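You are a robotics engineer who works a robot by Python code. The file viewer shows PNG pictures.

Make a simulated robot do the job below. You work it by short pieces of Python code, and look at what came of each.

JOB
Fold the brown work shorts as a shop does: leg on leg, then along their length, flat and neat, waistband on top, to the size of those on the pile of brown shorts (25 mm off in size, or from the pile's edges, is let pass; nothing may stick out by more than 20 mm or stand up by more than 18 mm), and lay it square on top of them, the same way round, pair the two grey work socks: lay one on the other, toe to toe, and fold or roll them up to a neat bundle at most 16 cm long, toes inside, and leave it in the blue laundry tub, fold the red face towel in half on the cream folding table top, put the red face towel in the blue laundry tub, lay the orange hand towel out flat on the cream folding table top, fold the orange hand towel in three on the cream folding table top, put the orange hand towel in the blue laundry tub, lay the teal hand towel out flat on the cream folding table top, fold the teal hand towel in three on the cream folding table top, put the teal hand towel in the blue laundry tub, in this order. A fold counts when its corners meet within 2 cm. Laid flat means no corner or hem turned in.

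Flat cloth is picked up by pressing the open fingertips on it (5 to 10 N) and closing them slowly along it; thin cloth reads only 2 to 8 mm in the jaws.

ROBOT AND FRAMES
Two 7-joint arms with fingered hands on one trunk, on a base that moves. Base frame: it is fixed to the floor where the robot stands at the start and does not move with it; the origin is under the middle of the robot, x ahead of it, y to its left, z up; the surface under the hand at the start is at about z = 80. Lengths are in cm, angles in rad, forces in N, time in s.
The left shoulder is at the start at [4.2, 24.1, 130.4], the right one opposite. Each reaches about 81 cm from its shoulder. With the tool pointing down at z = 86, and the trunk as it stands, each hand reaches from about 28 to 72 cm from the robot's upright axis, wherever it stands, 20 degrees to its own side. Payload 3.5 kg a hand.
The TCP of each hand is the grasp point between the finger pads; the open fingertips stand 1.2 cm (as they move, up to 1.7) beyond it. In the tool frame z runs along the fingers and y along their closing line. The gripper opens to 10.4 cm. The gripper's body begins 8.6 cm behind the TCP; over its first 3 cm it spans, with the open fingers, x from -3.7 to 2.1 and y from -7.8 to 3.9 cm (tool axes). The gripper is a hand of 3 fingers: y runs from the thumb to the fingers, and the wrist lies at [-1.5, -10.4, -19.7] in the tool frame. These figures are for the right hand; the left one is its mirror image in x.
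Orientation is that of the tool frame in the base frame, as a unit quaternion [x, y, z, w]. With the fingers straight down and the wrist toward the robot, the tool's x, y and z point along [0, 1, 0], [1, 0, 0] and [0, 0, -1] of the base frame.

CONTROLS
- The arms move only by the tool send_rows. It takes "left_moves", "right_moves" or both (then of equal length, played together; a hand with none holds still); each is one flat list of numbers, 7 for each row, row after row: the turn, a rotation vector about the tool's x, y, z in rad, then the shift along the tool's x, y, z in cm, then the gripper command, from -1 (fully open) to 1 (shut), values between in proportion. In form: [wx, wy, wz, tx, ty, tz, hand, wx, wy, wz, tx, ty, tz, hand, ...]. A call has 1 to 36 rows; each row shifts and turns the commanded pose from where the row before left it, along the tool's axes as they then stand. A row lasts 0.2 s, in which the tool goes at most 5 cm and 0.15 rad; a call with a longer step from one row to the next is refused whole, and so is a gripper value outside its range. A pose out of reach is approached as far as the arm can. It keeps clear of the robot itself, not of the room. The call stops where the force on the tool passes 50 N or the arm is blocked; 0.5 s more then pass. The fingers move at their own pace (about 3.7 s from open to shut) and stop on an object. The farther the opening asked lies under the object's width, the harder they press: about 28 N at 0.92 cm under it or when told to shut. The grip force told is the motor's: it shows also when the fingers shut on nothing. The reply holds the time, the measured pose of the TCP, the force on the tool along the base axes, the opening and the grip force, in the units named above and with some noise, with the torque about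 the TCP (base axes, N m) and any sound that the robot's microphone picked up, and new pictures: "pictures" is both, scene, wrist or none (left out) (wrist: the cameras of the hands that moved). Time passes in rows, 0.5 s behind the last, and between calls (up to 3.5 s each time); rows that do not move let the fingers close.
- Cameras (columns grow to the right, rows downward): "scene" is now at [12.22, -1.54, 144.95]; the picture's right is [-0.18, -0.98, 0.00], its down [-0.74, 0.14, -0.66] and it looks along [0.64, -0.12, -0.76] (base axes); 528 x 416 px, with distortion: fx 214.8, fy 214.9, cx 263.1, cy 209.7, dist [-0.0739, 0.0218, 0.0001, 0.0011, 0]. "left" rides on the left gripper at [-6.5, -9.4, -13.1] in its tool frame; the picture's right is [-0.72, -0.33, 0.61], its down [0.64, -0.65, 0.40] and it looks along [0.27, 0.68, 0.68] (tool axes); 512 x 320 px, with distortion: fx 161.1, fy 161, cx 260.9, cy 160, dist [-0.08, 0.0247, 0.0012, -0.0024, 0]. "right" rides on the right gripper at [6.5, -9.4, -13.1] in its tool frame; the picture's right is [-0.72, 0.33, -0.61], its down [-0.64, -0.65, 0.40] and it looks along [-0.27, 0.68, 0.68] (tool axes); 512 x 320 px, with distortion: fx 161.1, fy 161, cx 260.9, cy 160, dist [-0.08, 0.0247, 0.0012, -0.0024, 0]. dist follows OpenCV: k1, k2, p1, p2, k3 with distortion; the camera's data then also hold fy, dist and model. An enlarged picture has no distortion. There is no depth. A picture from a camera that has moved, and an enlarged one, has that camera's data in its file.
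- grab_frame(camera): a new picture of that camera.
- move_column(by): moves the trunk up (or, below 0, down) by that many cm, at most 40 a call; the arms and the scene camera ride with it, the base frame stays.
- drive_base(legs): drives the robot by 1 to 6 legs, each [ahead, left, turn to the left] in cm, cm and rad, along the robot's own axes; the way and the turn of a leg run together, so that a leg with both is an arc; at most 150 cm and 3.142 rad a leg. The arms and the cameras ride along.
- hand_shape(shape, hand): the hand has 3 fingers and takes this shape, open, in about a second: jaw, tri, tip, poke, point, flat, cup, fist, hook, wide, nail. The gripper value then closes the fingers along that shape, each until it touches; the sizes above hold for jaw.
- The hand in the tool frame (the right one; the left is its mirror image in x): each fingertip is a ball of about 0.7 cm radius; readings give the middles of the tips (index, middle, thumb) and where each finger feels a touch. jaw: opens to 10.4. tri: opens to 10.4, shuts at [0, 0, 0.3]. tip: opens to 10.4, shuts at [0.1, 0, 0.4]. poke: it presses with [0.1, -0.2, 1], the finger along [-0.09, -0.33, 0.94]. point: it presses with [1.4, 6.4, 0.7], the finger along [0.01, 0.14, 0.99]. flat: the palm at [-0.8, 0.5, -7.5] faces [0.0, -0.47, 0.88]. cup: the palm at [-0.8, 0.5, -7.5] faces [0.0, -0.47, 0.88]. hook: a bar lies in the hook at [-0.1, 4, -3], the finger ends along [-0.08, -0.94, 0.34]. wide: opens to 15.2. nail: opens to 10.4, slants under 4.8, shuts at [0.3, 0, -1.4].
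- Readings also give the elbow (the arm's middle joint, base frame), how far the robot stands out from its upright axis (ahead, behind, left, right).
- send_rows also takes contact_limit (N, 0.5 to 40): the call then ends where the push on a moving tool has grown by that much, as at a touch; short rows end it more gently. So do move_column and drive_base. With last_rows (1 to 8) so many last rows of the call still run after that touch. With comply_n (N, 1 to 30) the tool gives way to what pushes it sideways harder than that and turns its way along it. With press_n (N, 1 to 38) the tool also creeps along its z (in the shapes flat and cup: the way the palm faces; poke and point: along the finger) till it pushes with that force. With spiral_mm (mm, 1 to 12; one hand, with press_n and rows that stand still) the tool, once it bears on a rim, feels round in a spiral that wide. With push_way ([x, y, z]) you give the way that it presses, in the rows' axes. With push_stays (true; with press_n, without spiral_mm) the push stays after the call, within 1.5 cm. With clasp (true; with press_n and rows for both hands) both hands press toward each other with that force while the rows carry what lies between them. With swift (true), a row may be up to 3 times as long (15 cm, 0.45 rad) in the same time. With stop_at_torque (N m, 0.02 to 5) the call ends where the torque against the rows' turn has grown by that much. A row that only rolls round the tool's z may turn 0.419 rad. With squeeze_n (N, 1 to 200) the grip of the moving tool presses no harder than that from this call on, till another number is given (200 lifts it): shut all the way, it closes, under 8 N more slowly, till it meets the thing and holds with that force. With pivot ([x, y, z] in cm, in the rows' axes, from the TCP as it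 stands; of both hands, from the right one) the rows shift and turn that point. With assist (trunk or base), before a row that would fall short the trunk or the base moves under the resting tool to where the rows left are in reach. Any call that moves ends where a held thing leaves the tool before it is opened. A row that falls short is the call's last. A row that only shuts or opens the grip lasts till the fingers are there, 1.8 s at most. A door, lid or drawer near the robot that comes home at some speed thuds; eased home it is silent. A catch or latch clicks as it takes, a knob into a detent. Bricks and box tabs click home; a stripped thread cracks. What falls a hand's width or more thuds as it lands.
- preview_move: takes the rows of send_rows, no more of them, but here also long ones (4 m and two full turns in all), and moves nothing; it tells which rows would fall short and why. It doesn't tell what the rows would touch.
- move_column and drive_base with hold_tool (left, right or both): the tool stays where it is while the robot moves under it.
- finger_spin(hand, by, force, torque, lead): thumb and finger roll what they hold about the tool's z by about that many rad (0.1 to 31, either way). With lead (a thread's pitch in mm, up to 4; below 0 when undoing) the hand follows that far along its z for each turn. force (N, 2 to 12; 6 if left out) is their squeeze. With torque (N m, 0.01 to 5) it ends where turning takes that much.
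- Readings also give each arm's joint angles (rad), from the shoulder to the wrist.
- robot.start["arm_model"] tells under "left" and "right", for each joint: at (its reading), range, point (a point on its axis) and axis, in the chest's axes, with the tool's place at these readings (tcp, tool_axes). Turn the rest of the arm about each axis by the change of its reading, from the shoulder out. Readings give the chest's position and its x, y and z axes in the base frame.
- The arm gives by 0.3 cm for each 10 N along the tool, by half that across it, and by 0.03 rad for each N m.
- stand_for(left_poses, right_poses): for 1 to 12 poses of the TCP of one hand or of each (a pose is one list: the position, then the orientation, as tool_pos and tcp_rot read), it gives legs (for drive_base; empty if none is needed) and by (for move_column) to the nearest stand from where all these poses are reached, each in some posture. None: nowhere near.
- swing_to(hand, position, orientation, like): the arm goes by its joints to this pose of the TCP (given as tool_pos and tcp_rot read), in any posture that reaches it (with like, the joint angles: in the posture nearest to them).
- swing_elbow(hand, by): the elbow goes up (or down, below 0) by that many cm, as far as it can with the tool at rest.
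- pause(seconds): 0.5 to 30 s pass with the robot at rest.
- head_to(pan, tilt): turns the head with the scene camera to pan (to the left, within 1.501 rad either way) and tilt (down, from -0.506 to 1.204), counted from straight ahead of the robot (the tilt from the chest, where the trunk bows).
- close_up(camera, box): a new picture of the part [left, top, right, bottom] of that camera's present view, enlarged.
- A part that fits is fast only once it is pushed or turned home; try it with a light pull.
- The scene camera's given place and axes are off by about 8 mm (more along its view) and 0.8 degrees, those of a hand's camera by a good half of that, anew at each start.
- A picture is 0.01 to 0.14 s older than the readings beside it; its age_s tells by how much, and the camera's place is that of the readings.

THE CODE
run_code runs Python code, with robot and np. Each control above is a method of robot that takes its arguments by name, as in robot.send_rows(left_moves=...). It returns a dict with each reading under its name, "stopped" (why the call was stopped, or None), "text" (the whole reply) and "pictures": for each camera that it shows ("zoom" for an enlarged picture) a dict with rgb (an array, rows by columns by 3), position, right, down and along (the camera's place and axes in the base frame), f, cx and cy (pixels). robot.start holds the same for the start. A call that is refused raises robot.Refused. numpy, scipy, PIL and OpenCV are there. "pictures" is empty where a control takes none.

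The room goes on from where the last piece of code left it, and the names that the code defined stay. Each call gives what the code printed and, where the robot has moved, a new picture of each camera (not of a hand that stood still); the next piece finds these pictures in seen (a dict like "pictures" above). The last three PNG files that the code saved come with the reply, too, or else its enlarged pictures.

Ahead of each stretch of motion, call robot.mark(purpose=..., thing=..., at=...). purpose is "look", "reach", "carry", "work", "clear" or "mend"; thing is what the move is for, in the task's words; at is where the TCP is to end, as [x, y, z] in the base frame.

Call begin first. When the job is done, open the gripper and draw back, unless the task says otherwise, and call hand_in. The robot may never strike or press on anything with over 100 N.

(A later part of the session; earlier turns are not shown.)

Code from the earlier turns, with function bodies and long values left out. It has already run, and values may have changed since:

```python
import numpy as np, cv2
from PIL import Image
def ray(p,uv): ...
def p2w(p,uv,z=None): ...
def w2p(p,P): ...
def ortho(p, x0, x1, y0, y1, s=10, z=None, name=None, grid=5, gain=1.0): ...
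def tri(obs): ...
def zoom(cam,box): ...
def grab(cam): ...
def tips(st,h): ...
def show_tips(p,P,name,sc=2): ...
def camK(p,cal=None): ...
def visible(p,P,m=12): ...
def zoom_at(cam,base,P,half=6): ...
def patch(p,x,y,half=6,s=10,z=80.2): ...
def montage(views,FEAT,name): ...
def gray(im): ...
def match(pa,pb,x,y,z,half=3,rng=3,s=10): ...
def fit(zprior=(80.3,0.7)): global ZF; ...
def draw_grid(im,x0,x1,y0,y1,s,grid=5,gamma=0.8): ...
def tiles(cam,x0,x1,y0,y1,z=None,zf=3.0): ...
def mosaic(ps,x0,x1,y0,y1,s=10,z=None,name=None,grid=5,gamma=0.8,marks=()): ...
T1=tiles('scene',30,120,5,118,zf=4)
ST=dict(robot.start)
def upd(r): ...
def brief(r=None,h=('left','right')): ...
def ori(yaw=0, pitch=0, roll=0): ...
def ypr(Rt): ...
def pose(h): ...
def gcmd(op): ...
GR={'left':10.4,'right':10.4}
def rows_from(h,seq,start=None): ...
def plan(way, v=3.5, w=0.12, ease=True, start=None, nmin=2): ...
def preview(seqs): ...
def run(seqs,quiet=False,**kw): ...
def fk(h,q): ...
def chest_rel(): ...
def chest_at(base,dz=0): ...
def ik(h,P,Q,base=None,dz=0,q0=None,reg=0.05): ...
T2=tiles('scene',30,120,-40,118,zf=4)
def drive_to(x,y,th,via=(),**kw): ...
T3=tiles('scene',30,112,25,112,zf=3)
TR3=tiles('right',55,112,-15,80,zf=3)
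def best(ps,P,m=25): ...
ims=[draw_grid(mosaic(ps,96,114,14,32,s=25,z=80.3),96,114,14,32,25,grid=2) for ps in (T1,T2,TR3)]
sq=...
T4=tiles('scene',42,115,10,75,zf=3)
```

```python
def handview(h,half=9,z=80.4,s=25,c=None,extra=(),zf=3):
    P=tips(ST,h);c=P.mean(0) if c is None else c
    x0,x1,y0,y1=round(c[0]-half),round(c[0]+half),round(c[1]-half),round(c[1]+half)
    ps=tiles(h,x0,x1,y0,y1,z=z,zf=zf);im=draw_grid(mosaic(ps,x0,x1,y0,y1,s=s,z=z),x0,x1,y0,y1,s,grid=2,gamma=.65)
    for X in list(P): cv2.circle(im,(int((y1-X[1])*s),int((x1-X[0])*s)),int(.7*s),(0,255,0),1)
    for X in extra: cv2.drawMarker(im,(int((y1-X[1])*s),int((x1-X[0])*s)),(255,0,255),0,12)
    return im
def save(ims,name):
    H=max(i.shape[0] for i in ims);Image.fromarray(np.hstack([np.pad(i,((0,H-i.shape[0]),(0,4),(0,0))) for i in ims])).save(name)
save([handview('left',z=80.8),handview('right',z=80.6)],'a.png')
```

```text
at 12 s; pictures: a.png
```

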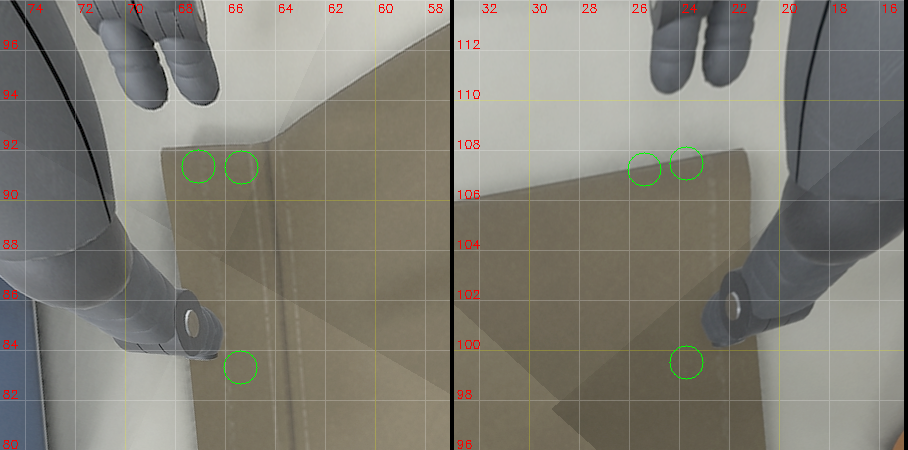

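```python
def pinch_rows(op,keep='thumb',step=0.42,n0=7,nend=3):
    rows=[[0,0,0,0,0,0,gcmd(op)]]*n0
    n=int(np.ceil(op/step));k={'thumb':-.5,'fingers':.5,'mid':0}.get(keep,keep)
    for i in range(n): rows=rows+[[0,0,0,0,k*op/n,0,gcmd(op*(1-(i+1)/n))]]
    return rows+[[0,0,0,0,0,0,1.0]]*nend
def pinch(hands,keep='thumb',f=7,step=0.42,n0=7,**kw):
    rr={h:pinch_rows(GR[h],keep[h] if isinstance(keep,dict) else keep,step,n0) for h in hands}
    n=max(len(v) for v in rr.values())
    args={h+'_moves':[float(x) for row in (v+[v[-1]]*(n-len(v))) for x in row] for h,v in rr.items()}
    r=upd(robot.send_rows(**args,press_n=f,**kw))
    for h in hands: GR[h]=0
    brief(h=hands)
    for h in hands: print(h,'tips',ST[h+'_fingertips'])
    return r
run(plan({'left':[([87.1,65.7,82.2],ori(4),6.5)],'right':[([102.8,23.8,82.2],ori(8),6.5)]},v=1.5))
pinch(['left','right'])
def look(h,box=None,g=.65):
    box=box or ([190,120,370,250] if h=='left' else [160,120,340,250])
    p=zoom(h,box);return cv2.resize((255*(p['rgb']/255.)**g).astype(np.uint8),None,fx=1.5,fy=1.5,interpolation=cv2.INTER_CUBIC)
save([look('left'),look('right')],'a.png')
```

```text
t 13.3 stopped: None base [27.66, 43.13, 0.309] chest [32.21, 44.49, 120.46]
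  left pos [87.18, 65.6, 82.15] ypr [4.  0.  0.2] F [-0.2, -0.2, 0.4] open 6.73 grip 0.0 q [ 0.95  0.02 -0.76  1.05  0.28 -1.09  0.44] elb [49.7, 73.9, 101.1]
  right pos [102.81, 23.81, 82.26] ypr [ 7.9 -0.3  0. ] F [0.3, 0.1, 0.2] open 6.59 grip 0.0 q [ 0.92  0.51 -0.38  0.92  0.53 -0.98  0.15] elb [65.4, 15.3, 103.1]
  >> left joints allow a turn about the tool's z of: [0.873, -0.873] | right joints allow a turn about the tool's z of: [1.047, -0.524]
t 19.0 stopped: None base [27.66, 43.13, 0.309] chest [32.1, 44.49, 120.47]
  left pos [84.13, 65.44, 81.39] ypr [3.9 0.7 0.1] F [1.9, 0.9, 7.4] open 0.99 grip 27.6 q [ 0.84  0.09 -0.76  1.25  0.24 -1.15  0.49] elb [47.1, 75.2, 98.7]
  right pos [99.79, 23.44, 81.4] ypr [7.9 0.4 0.1] F [1.6, -1.0, 8.5] open 0.78 grip 27.1 q [ 0.76  0.56 -0.35  1.13  0.51 -1.02  0.24] elb [62.69, 12.8, 100.9]
  >> left joints allow a turn about the tool's z of: [1.222, -1.222] | right joints allow a turn about the tool's z of: [1.396, -0.873]
left tips [[-0.55, 1.39, 0.37], [1.22, 1.21, 0.37], [-0.29, -0.31, 0.06]]
right tips [[0.58, 1.29, 0.41], [-1.11, 1.12, 0.27], [0.36, -0.09, 0.04]]
at 20 s; pictures: scene, right, left, a.png
```

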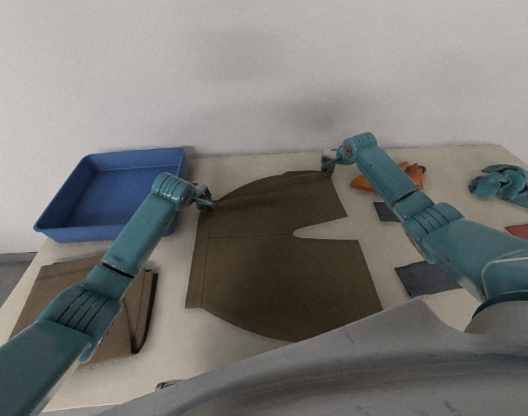

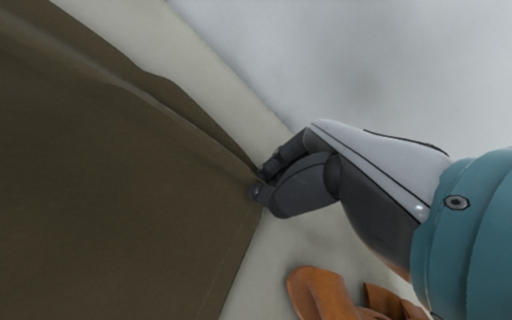

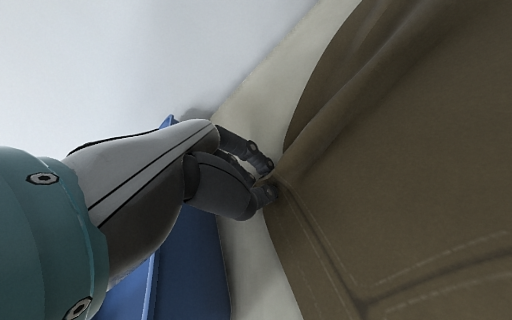

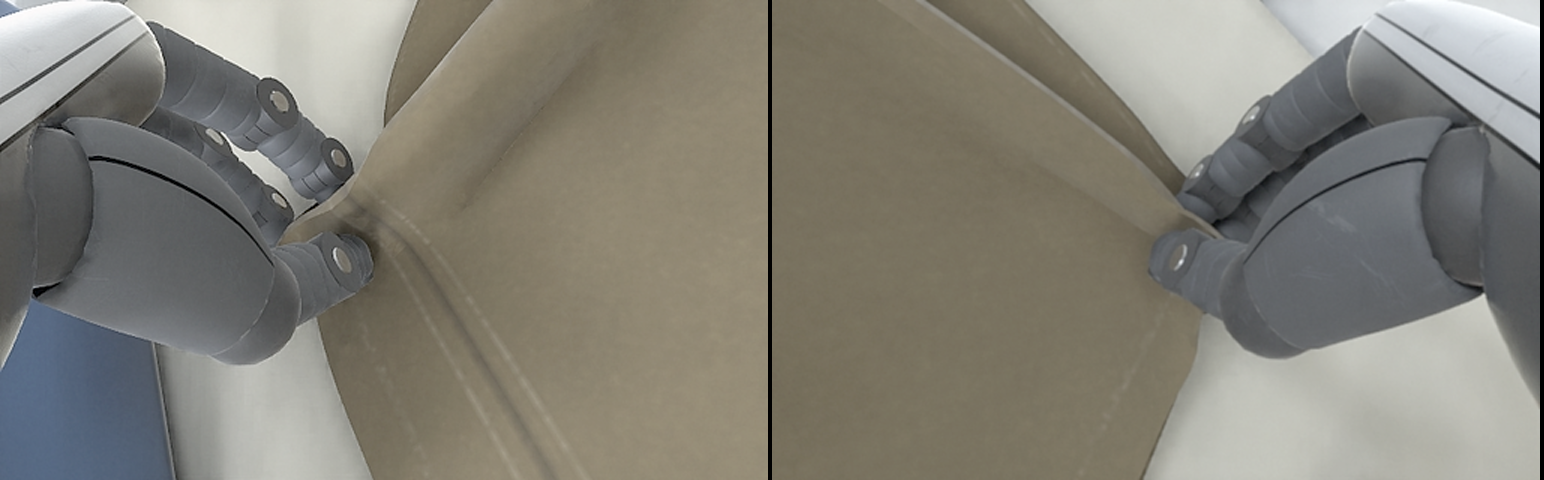

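```python
T5=tiles('scene',42,115,10,75,zf=3)
mosaic(T5,40,116,8,78,s=12,z=80.3,name='a.png',marks=[(52.7,65),(73,18.6),(74.7,37.5),(79.8,19.2),(72.8,62.5)]);
```

```text
at 20 s; pictures: a.png
```

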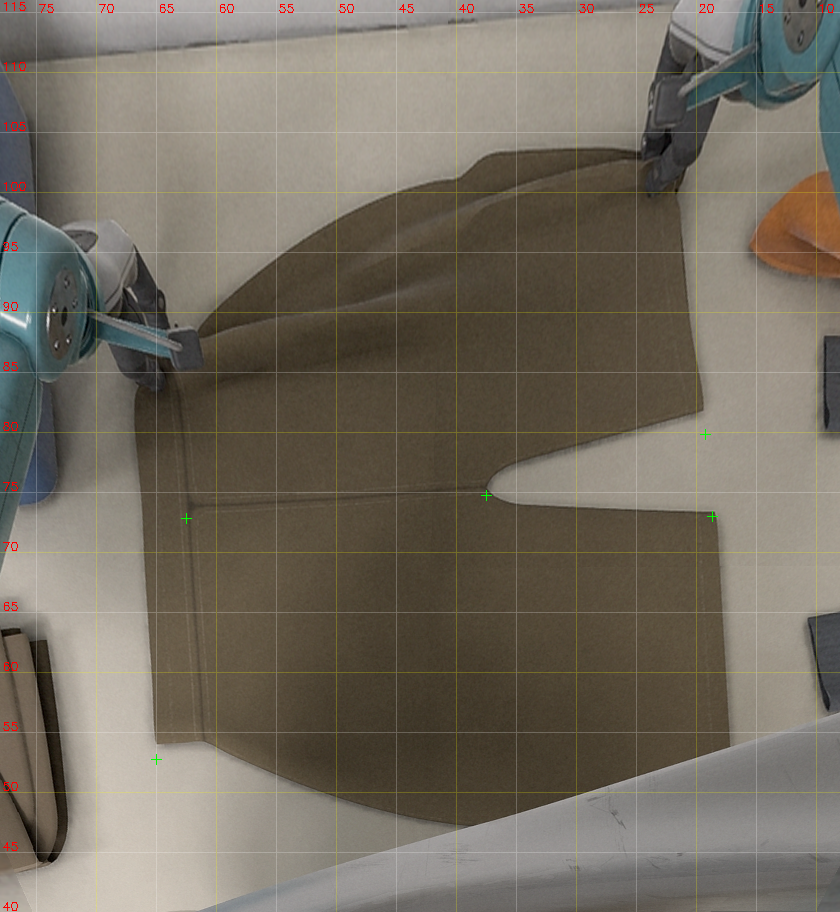

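```python
robot.mark(purpose='work',thing='brown work shorts',at=[62,63.6,82.8])
def arc(P0,P1,h,ths):
    P0=np.array(P0,float);P1=np.array(P1,float);out=[]
    for t in np.radians(ths):
        u=(1-np.cos(t))/2;out.append(P0*(1-u)+P1*u+[0,0,h*np.sin(t)])
    return out
A_L=(pose('left')[0],[62.2,63.6,83]);A_R=(pose('right')[0],[53.6,19.7,83])
ths=[15,30,45,60,75,90]
way={'left':[(p,ori(4,t/90*15),0) for p,t in zip(arc(*A_L,9.6,ths),ths)],'right':[(p,ori(8-t/90*4,t/90*15),0) for p,t in zip(arc(*A_R,21.3,ths),ths)]}
sq=plan(way,v=2.5);preview(sq);r=run(sq)
```

```text
preview: right hand would fall short: row 16, 17 (row 16: joint 4 at its end (1 is at the shoulder); short by 1.7 cm and 0.017 rad; the last pose is in reach with the trunk moved by 10.0 cm; with assist the robot looks for a place from which the rows are in reach)
left fingertips at the last pose, as now bent (base frame): [[74.3, 63.2, 91.4], [73.9, 65.8, 91.4], [72.9, 64.1, 91.2]]
right fingertips at the last pose, as now bent (base frame): [[78.0, 22.0, 103.1], [77.8, 20.5, 103.1], [76.6, 21.7, 103.1]]
t 23.4 stopped: None base [27.66, 43.13, 0.309] chest [32.24, 44.49, 120.41]
  left pos [73.5, 64.55, 91.33] ypr [ 4.1 14.  -0.2] F [-1.0, 0.1, 0.3] open 0.56 grip 28.2 q [ 0.61  0.35 -0.77  2.1   0.08 -1.44  0.68] elb [38.9, 80.6, 95.3]
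  right pos [79.24, 21.74, 102.94] ypr [ 4.3 13.4  0.1] F [-0.9, 0.8, -0.2] open 0.58 grip 28.4 q [ 0.23  0.9   0.19  2.51  0.61 -1.69  0.74] elb [52.9, 0.7, 102.2]
  >> right hand out of reach, approached as far as the arm can: row 16 (row 16: joint 4 at its end (1 is at the shoulder); short by 1.7 cm and 0.017 rad) | left joints allow a turn about the tool's z of: [4.014, -1.222] | right joints allow a turn about the tool's z of: [0.0, -4.189]
at 24 s; pictures: scene, right, left
```

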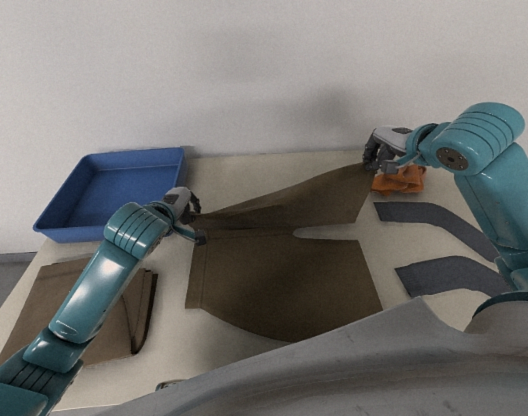

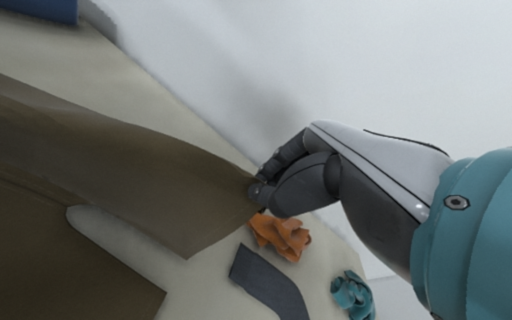

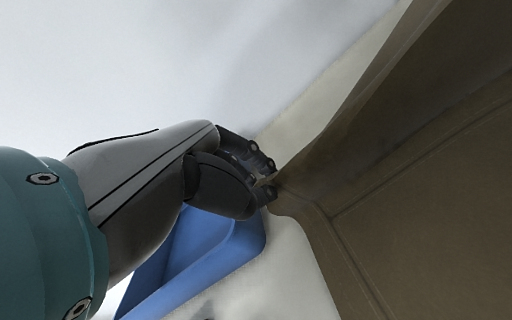

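```python
r=drive_to(9,43,0.08,hold_tool='both')
save([look('left'),look('right')],'a.png')
```

```text
legs [[-18.373, 3.487, -0.229]]
t 28.8 stopped: None base [8.92, 43.15, 0.076] chest [13.74, 43.45, 120.47]
  left pos [73.46, 64.65, 91.31] ypr [ 4.4 13.9 -0.3] F [-0.6, -0.9, 0.2] open 0.56 grip 28.3 q [ 0.86  0.32 -0.62  1.5   0.18 -1.19  0.61] elb [34.5, 76.99, 100.1]
  right pos [79.23, 21.82, 102.91] ypr [ 3.9 13.2 -0.1] F [-0.8, 0.7, 0.1] open 0.58 grip 27.8 q [ 1.08  0.46 -0.46  1.46  0.45 -1.34  0.37] elb [42.3, 9.3, 106.2]
at 30 s; pictures: scene, a.png
```

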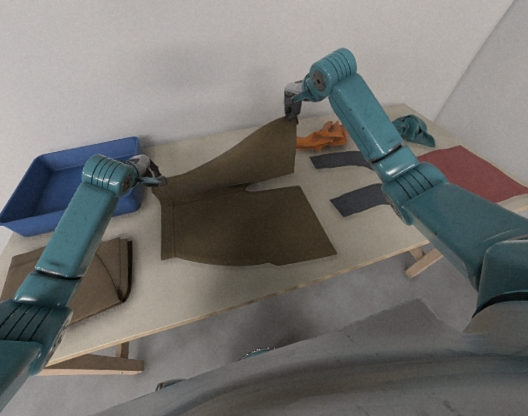

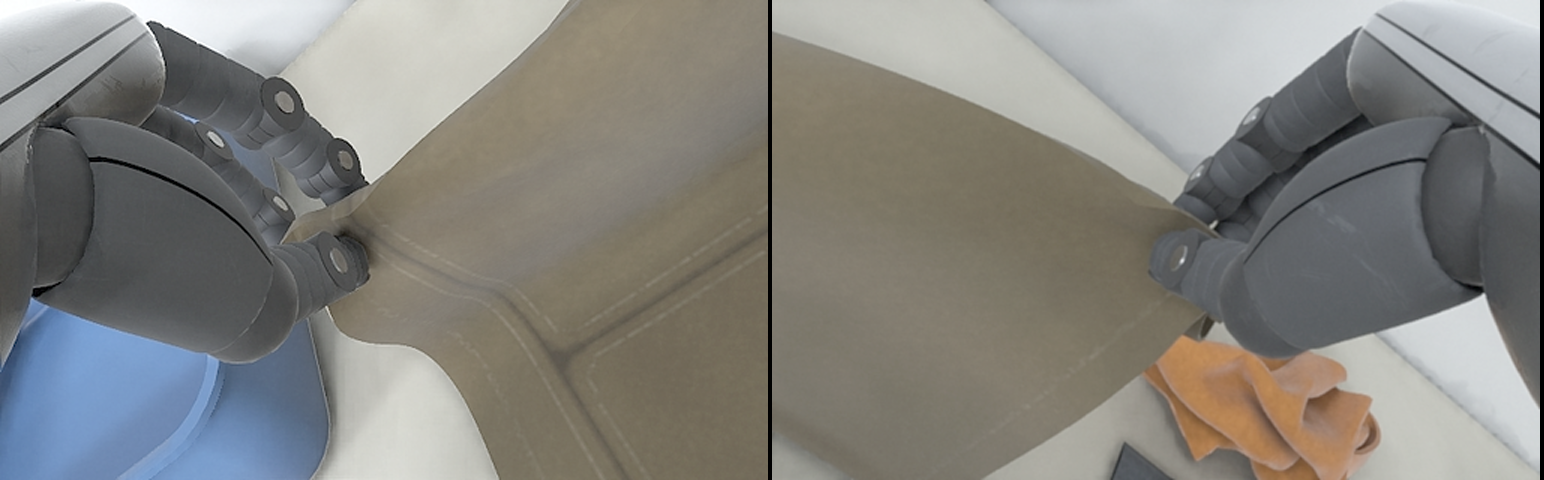

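```python
def go(way,v=3.5,w=0.12,ease=True,force=False,**kw):
    sq=plan(way,v=v,w=w,ease=ease)
    args={}
    for h,s in sq.items():
        if len(s)>36: s=[s[i] for i in np.linspace(0,len(s)-1,36).round().astype(int)]
        args[h+'_moves']=[float(x) for x in rows_from(h,s).ravel()]
    t=robot.preview_move(**args)['text']
    if 'every row is in reach' not in t:
        print('PREVIEW:',t)
        if not force: raise RuntimeError('not run')
    return run(sq,**kw)
ths=[105,120,135,150,165,175]
way={'left':[(p,ori(4,20),0) for p,t in zip(arc(*A_L,9.8,ths),ths)],'right':[(p,ori(4-(t-90)/90*2,20),0) for p,t in zip(arc(*A_R,21.6,ths),ths)]}
r=go(way,v=2.2)
T=tiles('scene',40,85,10,75,zf=3)
mosaic(T,38,88,8,78,s=14,z=80.5,name='b.png')
save([look('left'),look('right')],'a.png')
```

```text
t 33.8 stopped: None base [8.92, 43.15, 0.076] chest [13.75, 43.45, 120.43]
  left pos [62.24, 63.59, 83.87] ypr [ 4.  19.9 -0.2] F [-0.9, -0.4, 1.5] open 0.55 grip 28.0 q [ 0.42  0.46 -0.65  1.9  -0.14 -1.09  0.83] elb [23.2, 80.0, 94.2]
  right pos [53.69, 19.67, 84.86] ypr [ 2.4 20.1 -0.3] F [-1.2, 1.0, 0.7] open 0.57 grip 27.4 q [-0.15  0.71 -0.27  2.33 -0.11 -1.    0.82] elb [15.3, 0.3, 96.9]
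  >> left joints allow a turn about the tool's z of: [4.189, -1.396] | right joints allow a turn about the tool's z of: [1.222, -1.047]
at 34 s; pictures: scene, right, left, b.png, a.png
```

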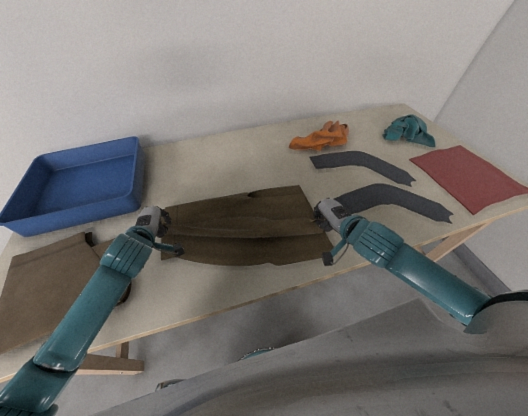

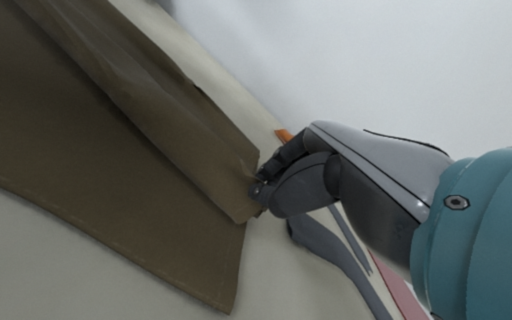

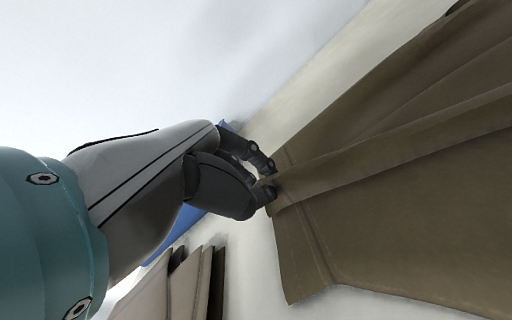

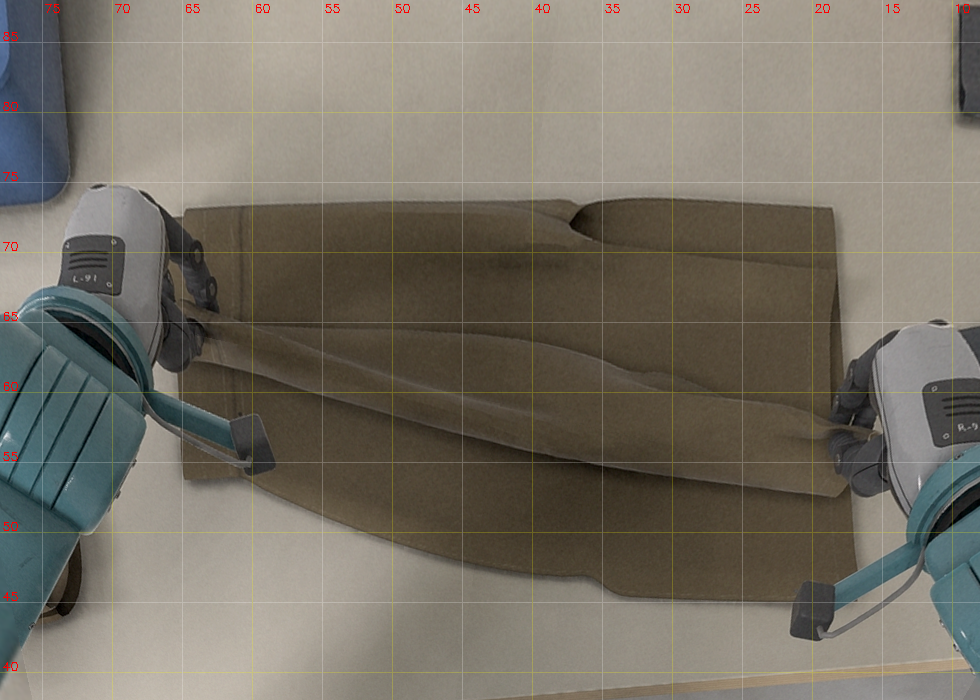

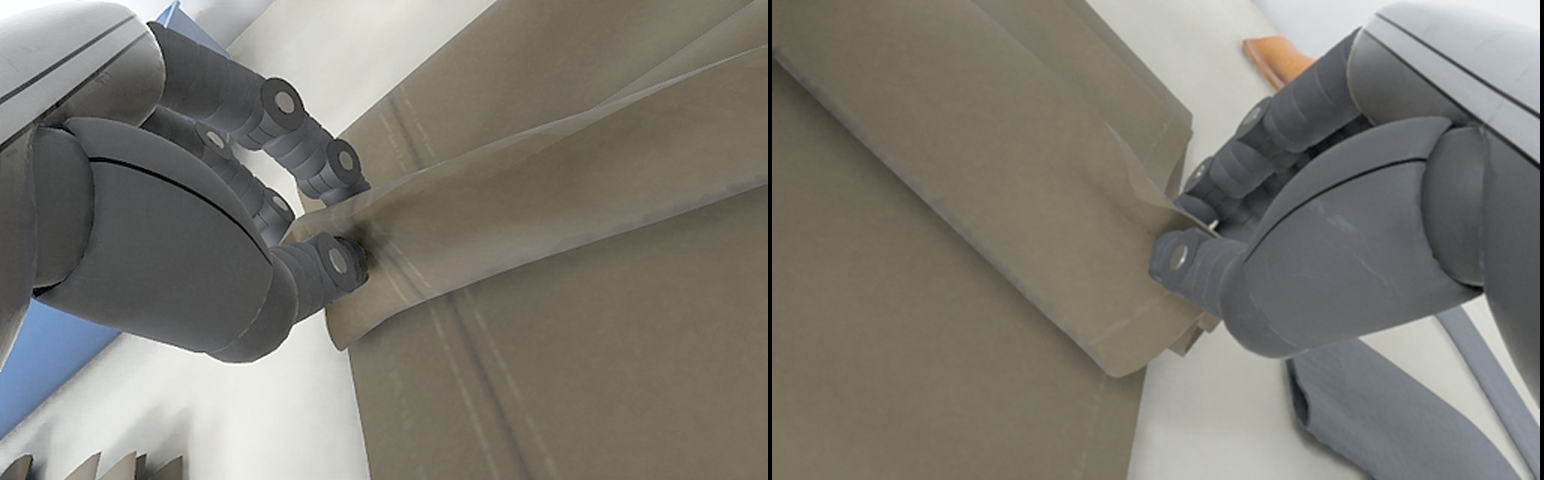

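```python
def big(p,g=.65,sc=2): return cv2.resize((255*(p['rgb']/255.)**g).astype(np.uint8),None,fx=sc,fy=sc,interpolation=cv2.INTER_CUBIC)
pa=zoom('scene',[235,175,345,270]);pb=zoom('scene',[140,180,250,275])
pc=zoom('right',[110,30,300,250]);pd=zoom('left',[250,0,512,250])
save([big(pb,sc=1.6),big(pa,sc=1.6)],'a.png');save([big(pc)],'b.png');save([big(pd)],'c.png')
```

```text
at 34 s; pictures: a.png, b.png, c.png
```

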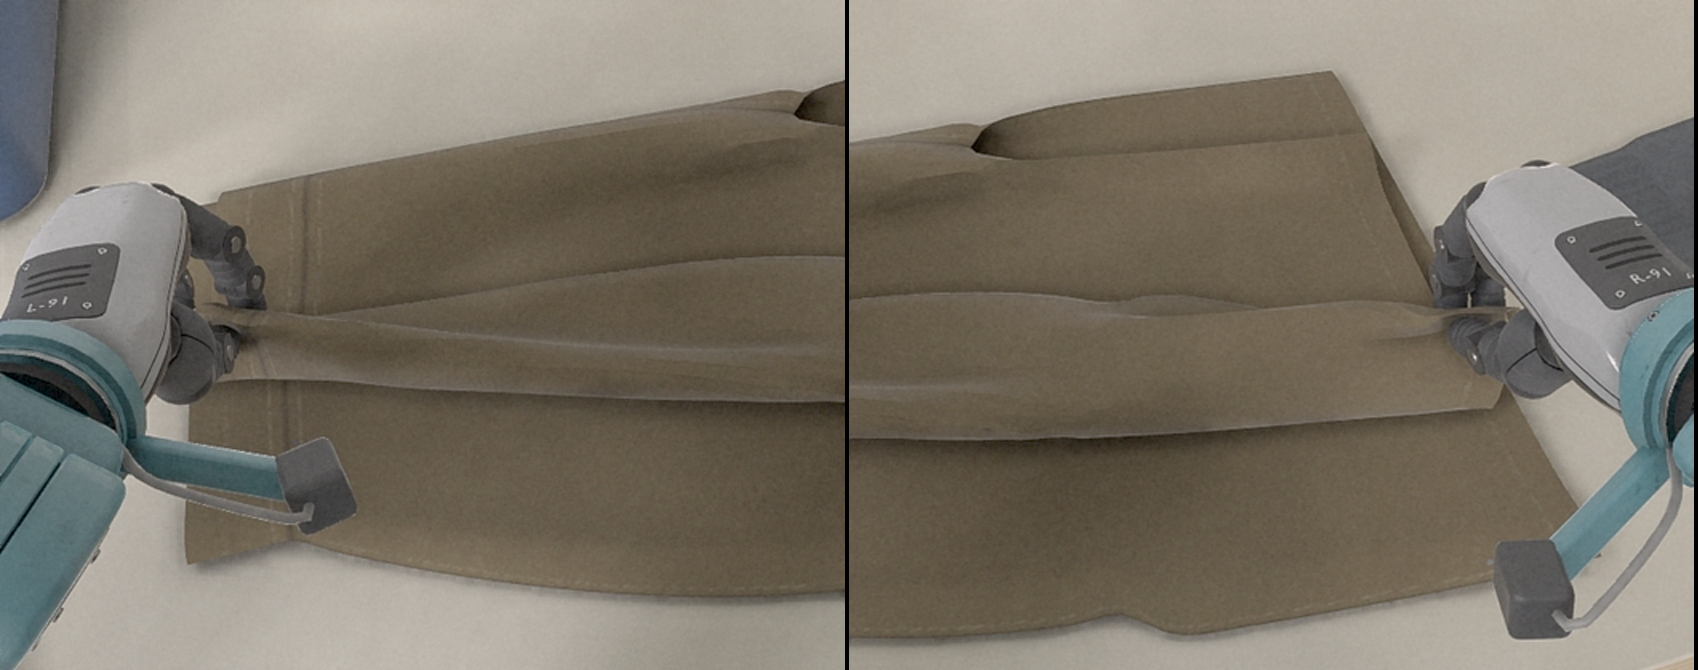

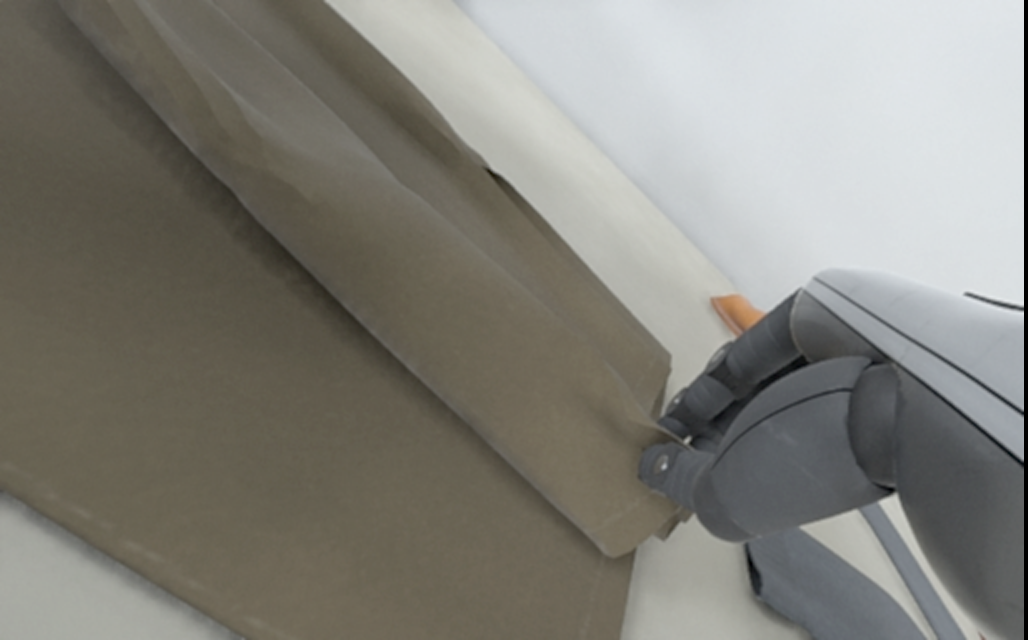

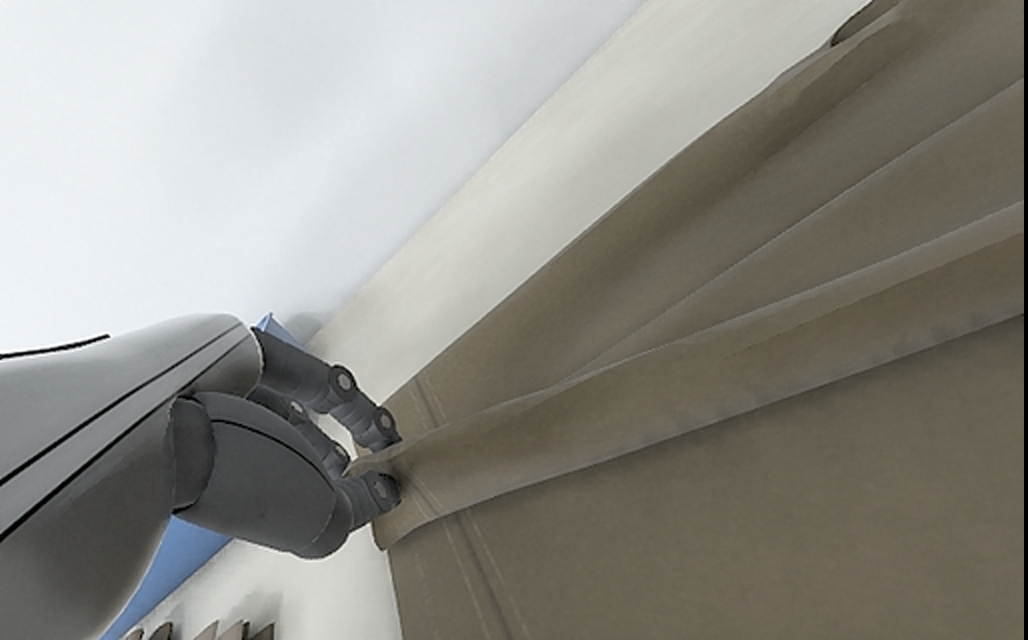

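```python
robot.mark(purpose='mend',thing='brown work shorts',at=[59,20.2,84.9])
L=[(65.5,63.9,87),(69.5,64.2,89.8),(73,64.5,91.6)];Rr=[(61,20.3,92),(69,21,99),(77,21.6,103.6)]
L+=[(71,64.3,90.6),(68.3,64.1,88.7),(65.5,63.9,86.4),(63,63.7,83.9)];Rr+=[(73,21.3,101.2),(67.7,20.9,95.7),(62.8,20.5,89.9),(59,20.2,84.9)]
r=go({'left':[(p,ori(4,20),0) for p in L],'right':[(p,ori(3,20),0) for p in Rr]},v=2.3)
T=tiles('scene',40,85,10,75,zf=3)
mosaic(T,38,88,8,78,s=14,z=80.5,name='b.png');
```

```text
t 39.7 stopped: None base [8.91, 43.15, 0.076] chest [13.75, 43.45, 120.48]
  left pos [62.98, 63.68, 83.9] ypr [ 3.9 20.1  0.4] F [-0.4, -0.2, 1.1] open 0.55 grip 27.9 q [ 0.44  0.44 -0.65  1.87 -0.14 -1.09  0.82] elb [23.7, 79.7, 94.2]
  right pos [59.02, 20.14, 84.83] ypr [ 3.1 19.8  0.4] F [-0.3, 0.9, 1.0] open 0.57 grip 28.0 q [ 0.06  0.69 -0.33  2.16  0.01 -0.99  0.76] elb [20.1, 1.4, 96.2]
  >> left joints allow a turn about the tool's z of: [4.189, -1.396] | right joints allow a turn about the tool's z of: [1.396, -4.887]
at 40 s; pictures: scene, right, left, b.png
```

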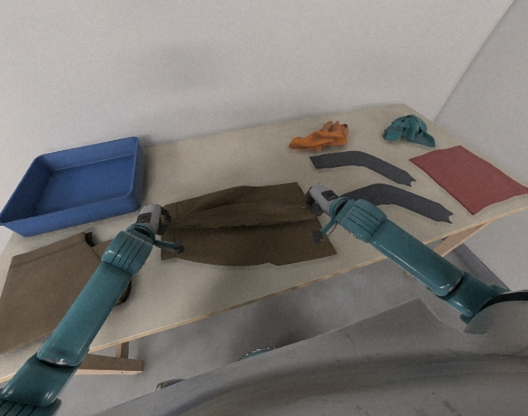

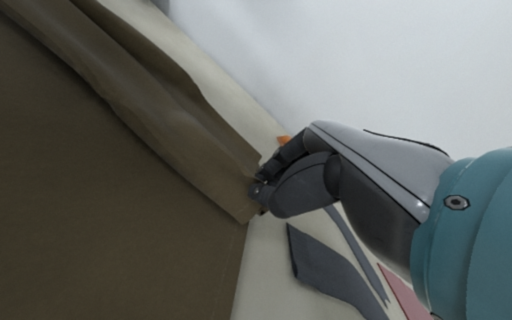

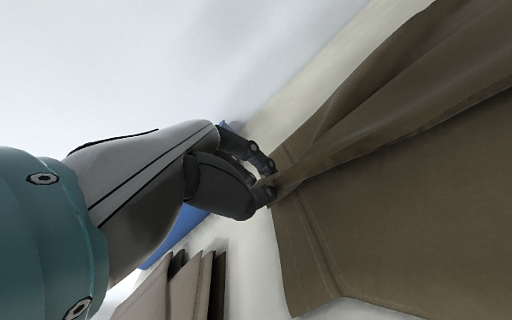

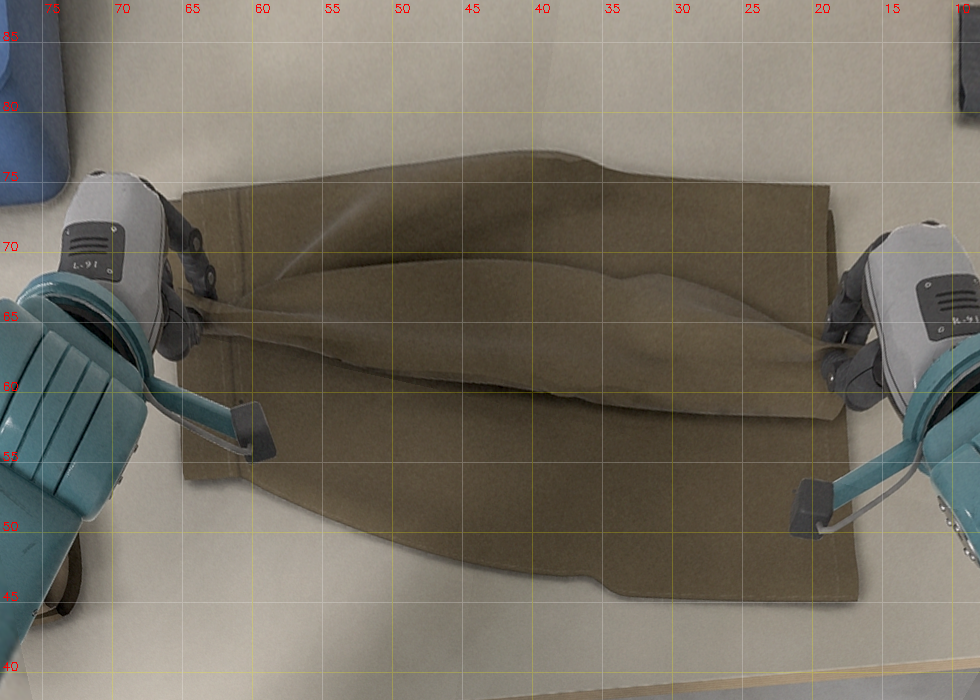

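```python
robot.mark(purpose='work',thing='brown work shorts',at=[55,19.9,82.6])
r=go({'left':[([60.8,63.6,82.8],ori(4,42),0)],'right':[([55,19.9,82.6],ori(3,42),0)]},v=1.2,w=.08)
T=tiles('scene',40,85,10,75,zf=3)
mosaic(T,38,88,8,78,s=14,z=80.5,name='b.png');save([look('left'),look('right')],'a.png')
```

```text
t 41.6 stopped: None base [8.91, 43.15, 0.076] chest [13.75, 43.45, 120.49]
  left pos [60.8, 63.56, 82.74] ypr [ 4.1 41.9 -0.3] F [-0.6, -0.9, 2.6] open 0.53 grip 28.3 q [ 0.13  0.38 -0.57  1.84 -0.86 -0.66  1.23] elb [15.5, 77.5, 91.7]
  right pos [54.98, 19.97, 82.6] ypr [ 2.9 42.  -0.1] F [-1.7, 0.9, 2.7] open 0.57 grip 27.6 q [-0.36  0.32 -0.09  2.08 -0.72 -0.31  0.98] elb [7.4, 9.7, 93.5]
  >> left joints allow a turn about the tool's z of: [1.92, -0.698] | right joints allow a turn about the tool's z of: [0.349, -1.222]
at 42 s; pictures: scene, right, left, b.png, a.png
```

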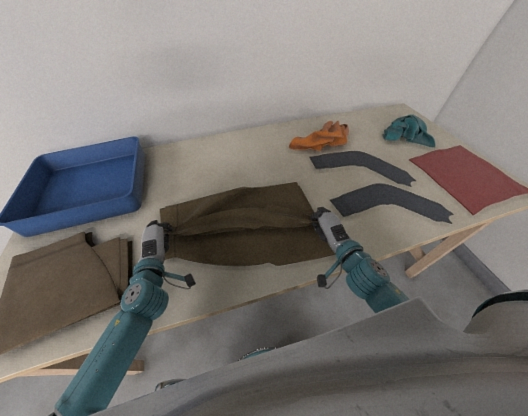

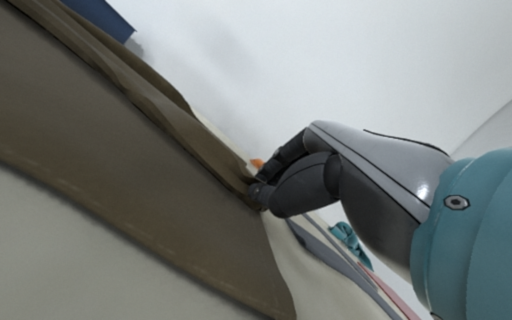

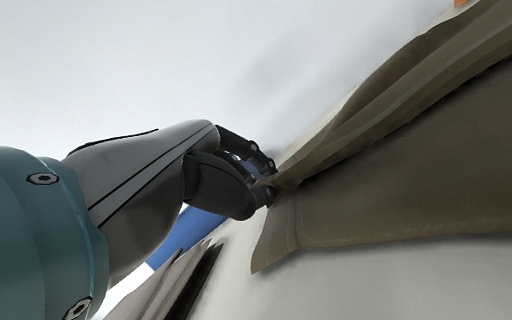

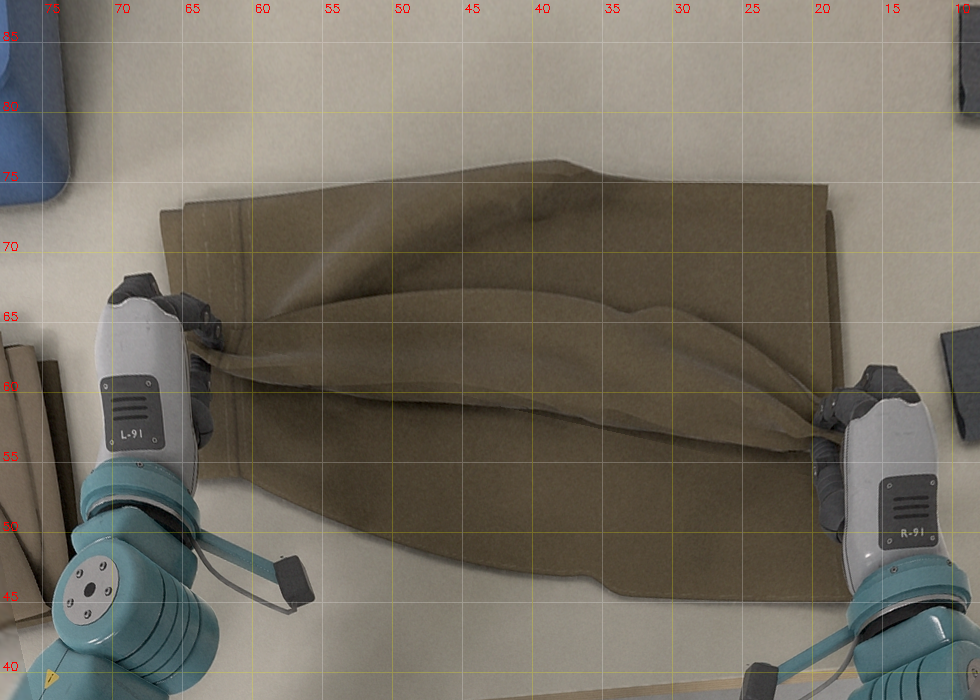

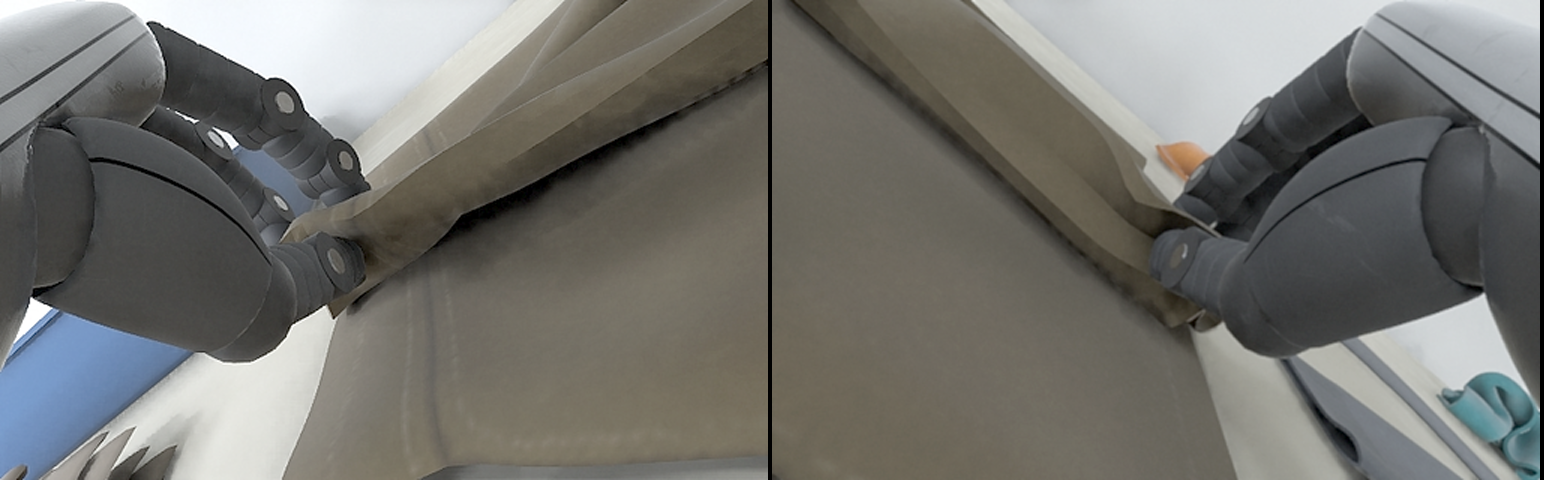

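```python
def tcp_for(F,Q,op,which='fingers'):
    off={'fingers':[0,op/2+0.72,0.36],'thumb':[0,-op/2-0.72,0.28],'mid':[0,0,0.32]}[which]
    return np.array(F,float)-Q.apply(off)
FL=tips(ST,'left')[:2].mean(0);FR=tips(ST,'right')[:2].mean(0);print(FL,FR)
way={'left':[],'right':[]}
for h,F,yw in (('left',FL,4),('right',FR,3)):
    y=pose(h)[0][1]
    for op,pt,dz in ((1.5,25,0),(3.5,5,-0.3)):
        Q=ori(yw,pt);P=tcp_for(F+[0.2,0,dz],Q,op);P[1]=y;way[h].append((P,Q,op))
r=go(way,v=1.2,w=.09)
T=tiles('scene',40,85,10,75,zf=3)
mosaic(T,38,88,8,78,s=14,z=80.5,name='b.png');save([look('left'),look('right')],'a.png')
```

```text
[61.67 63.44 83.05] [56.04 19.6  83.09]
t 43.9 stopped: None base [8.91, 43.15, 0.076] chest [13.75, 43.44, 120.45]
  left pos [59.35, 63.57, 83.0] ypr [4.  5.4 0.3] F [-0.3, -0.1, 0.1] open 3.44 grip 0.1 q [ 0.48  0.44 -0.63  1.92  0.1  -1.35  0.71] elb [24.9, 79.8, 94.7]
  right pos [53.68, 19.97, 82.93] ypr [2.9 5.2 0. ] F [-0.2, 0.1, 0.4] open 3.34 grip 0.0 q [ 0.07  0.74 -0.34  2.24  0.2  -1.25  0.73] elb [20.4, 0.1, 97.2]
  >> left joints allow a turn about the tool's z of: [3.665, -1.571] | right joints allow a turn about the tool's z of: [1.571, -4.189]
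at 44 s; pictures: scene, right, left, b.png, a.png
```

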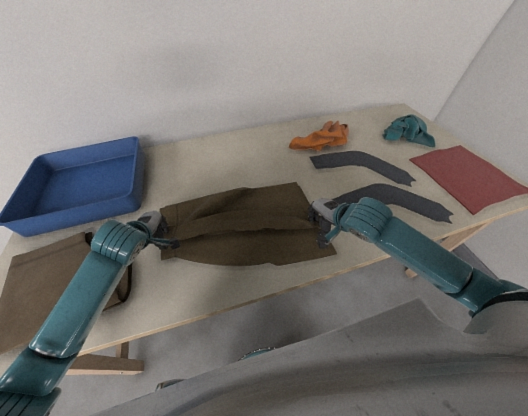

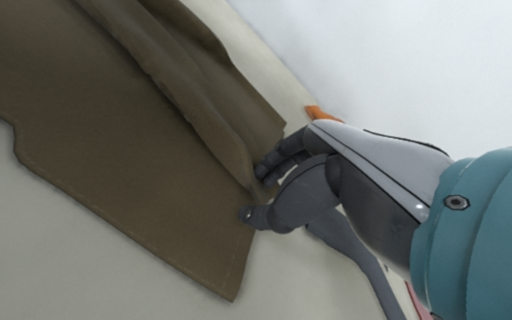

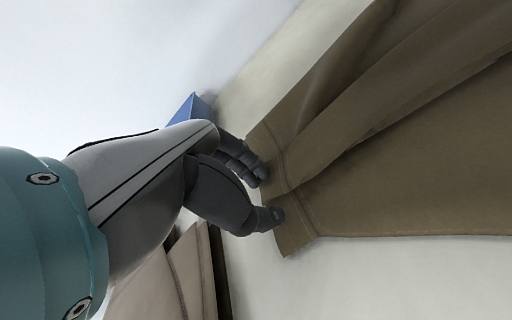

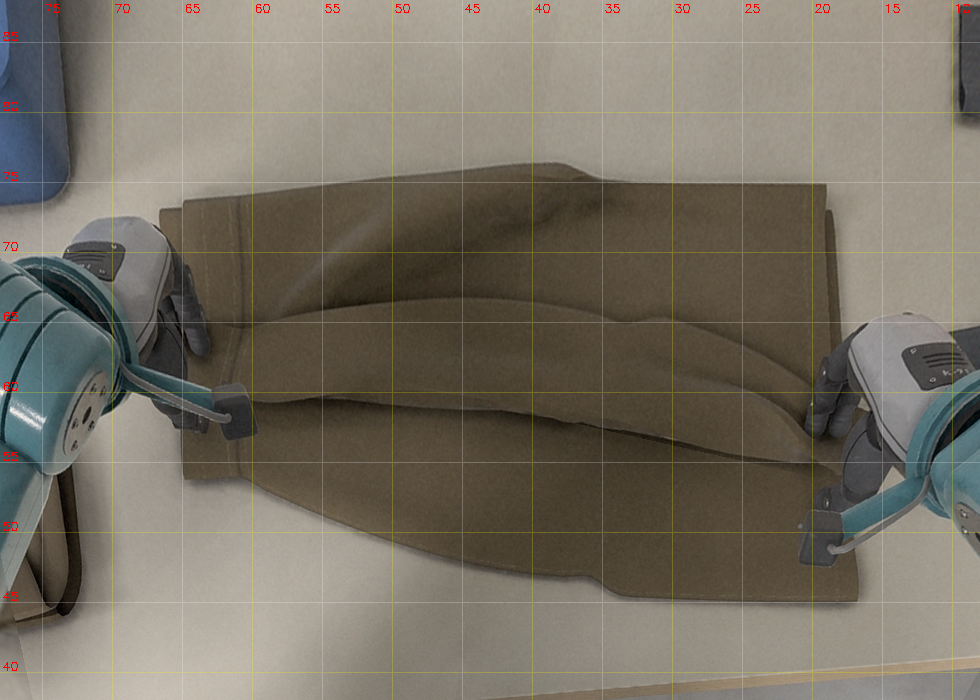

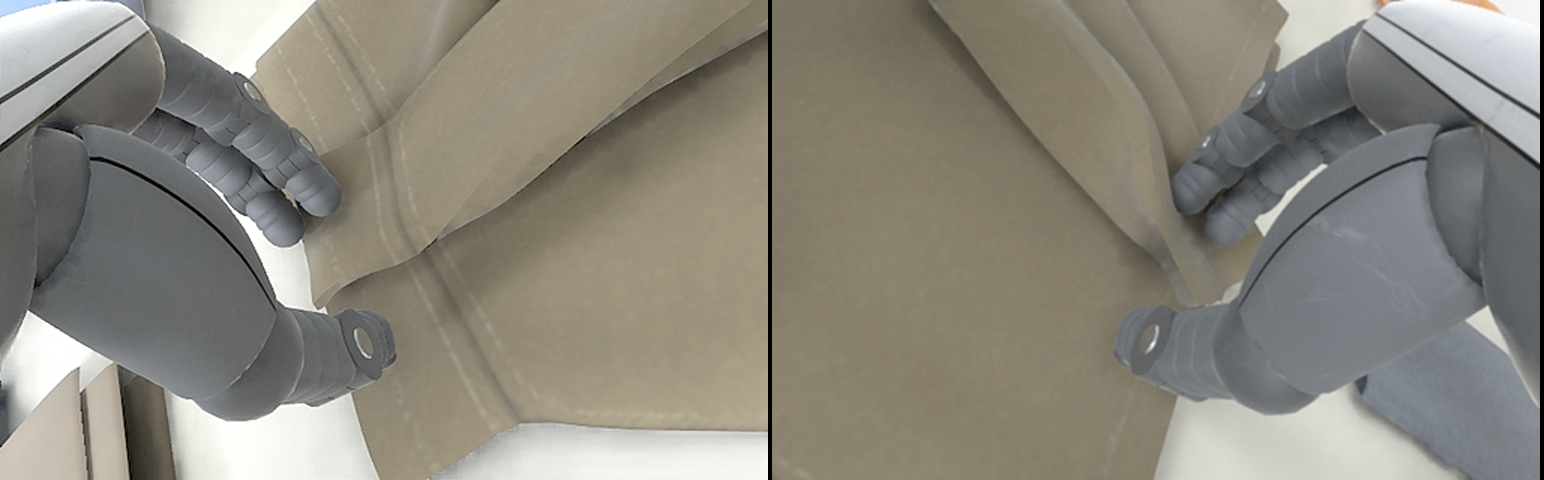

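```python
pc=zoom('right',[190,110,310,230]);pd=zoom('left',[220,110,340,230])
save([big(pd,sc=1.6),big(pc,sc=1.6)],'a.png')
pa=zoom('scene',[255,180,343,250]);pb=zoom('scene',[145,190,233,260]);save([big(pb,sc=1.6),big(pa,sc=1.6)],'b.png')
save([handview('left',z=81.5),handview('right',z=81.5)],'c.png')
print(tips(ST,'left'),tips(ST,'right'))
```

```text
[[61.91 63.19 82.81]
 [61.85 64.81 82.85]
 [56.91 63.31 82.48]] [[56.12 20.74 82.77]
 [56.17 18.99 82.71]
 [51.24 19.79 82.39]]
at 44 s; pictures: a.png, b.png, c.png
```

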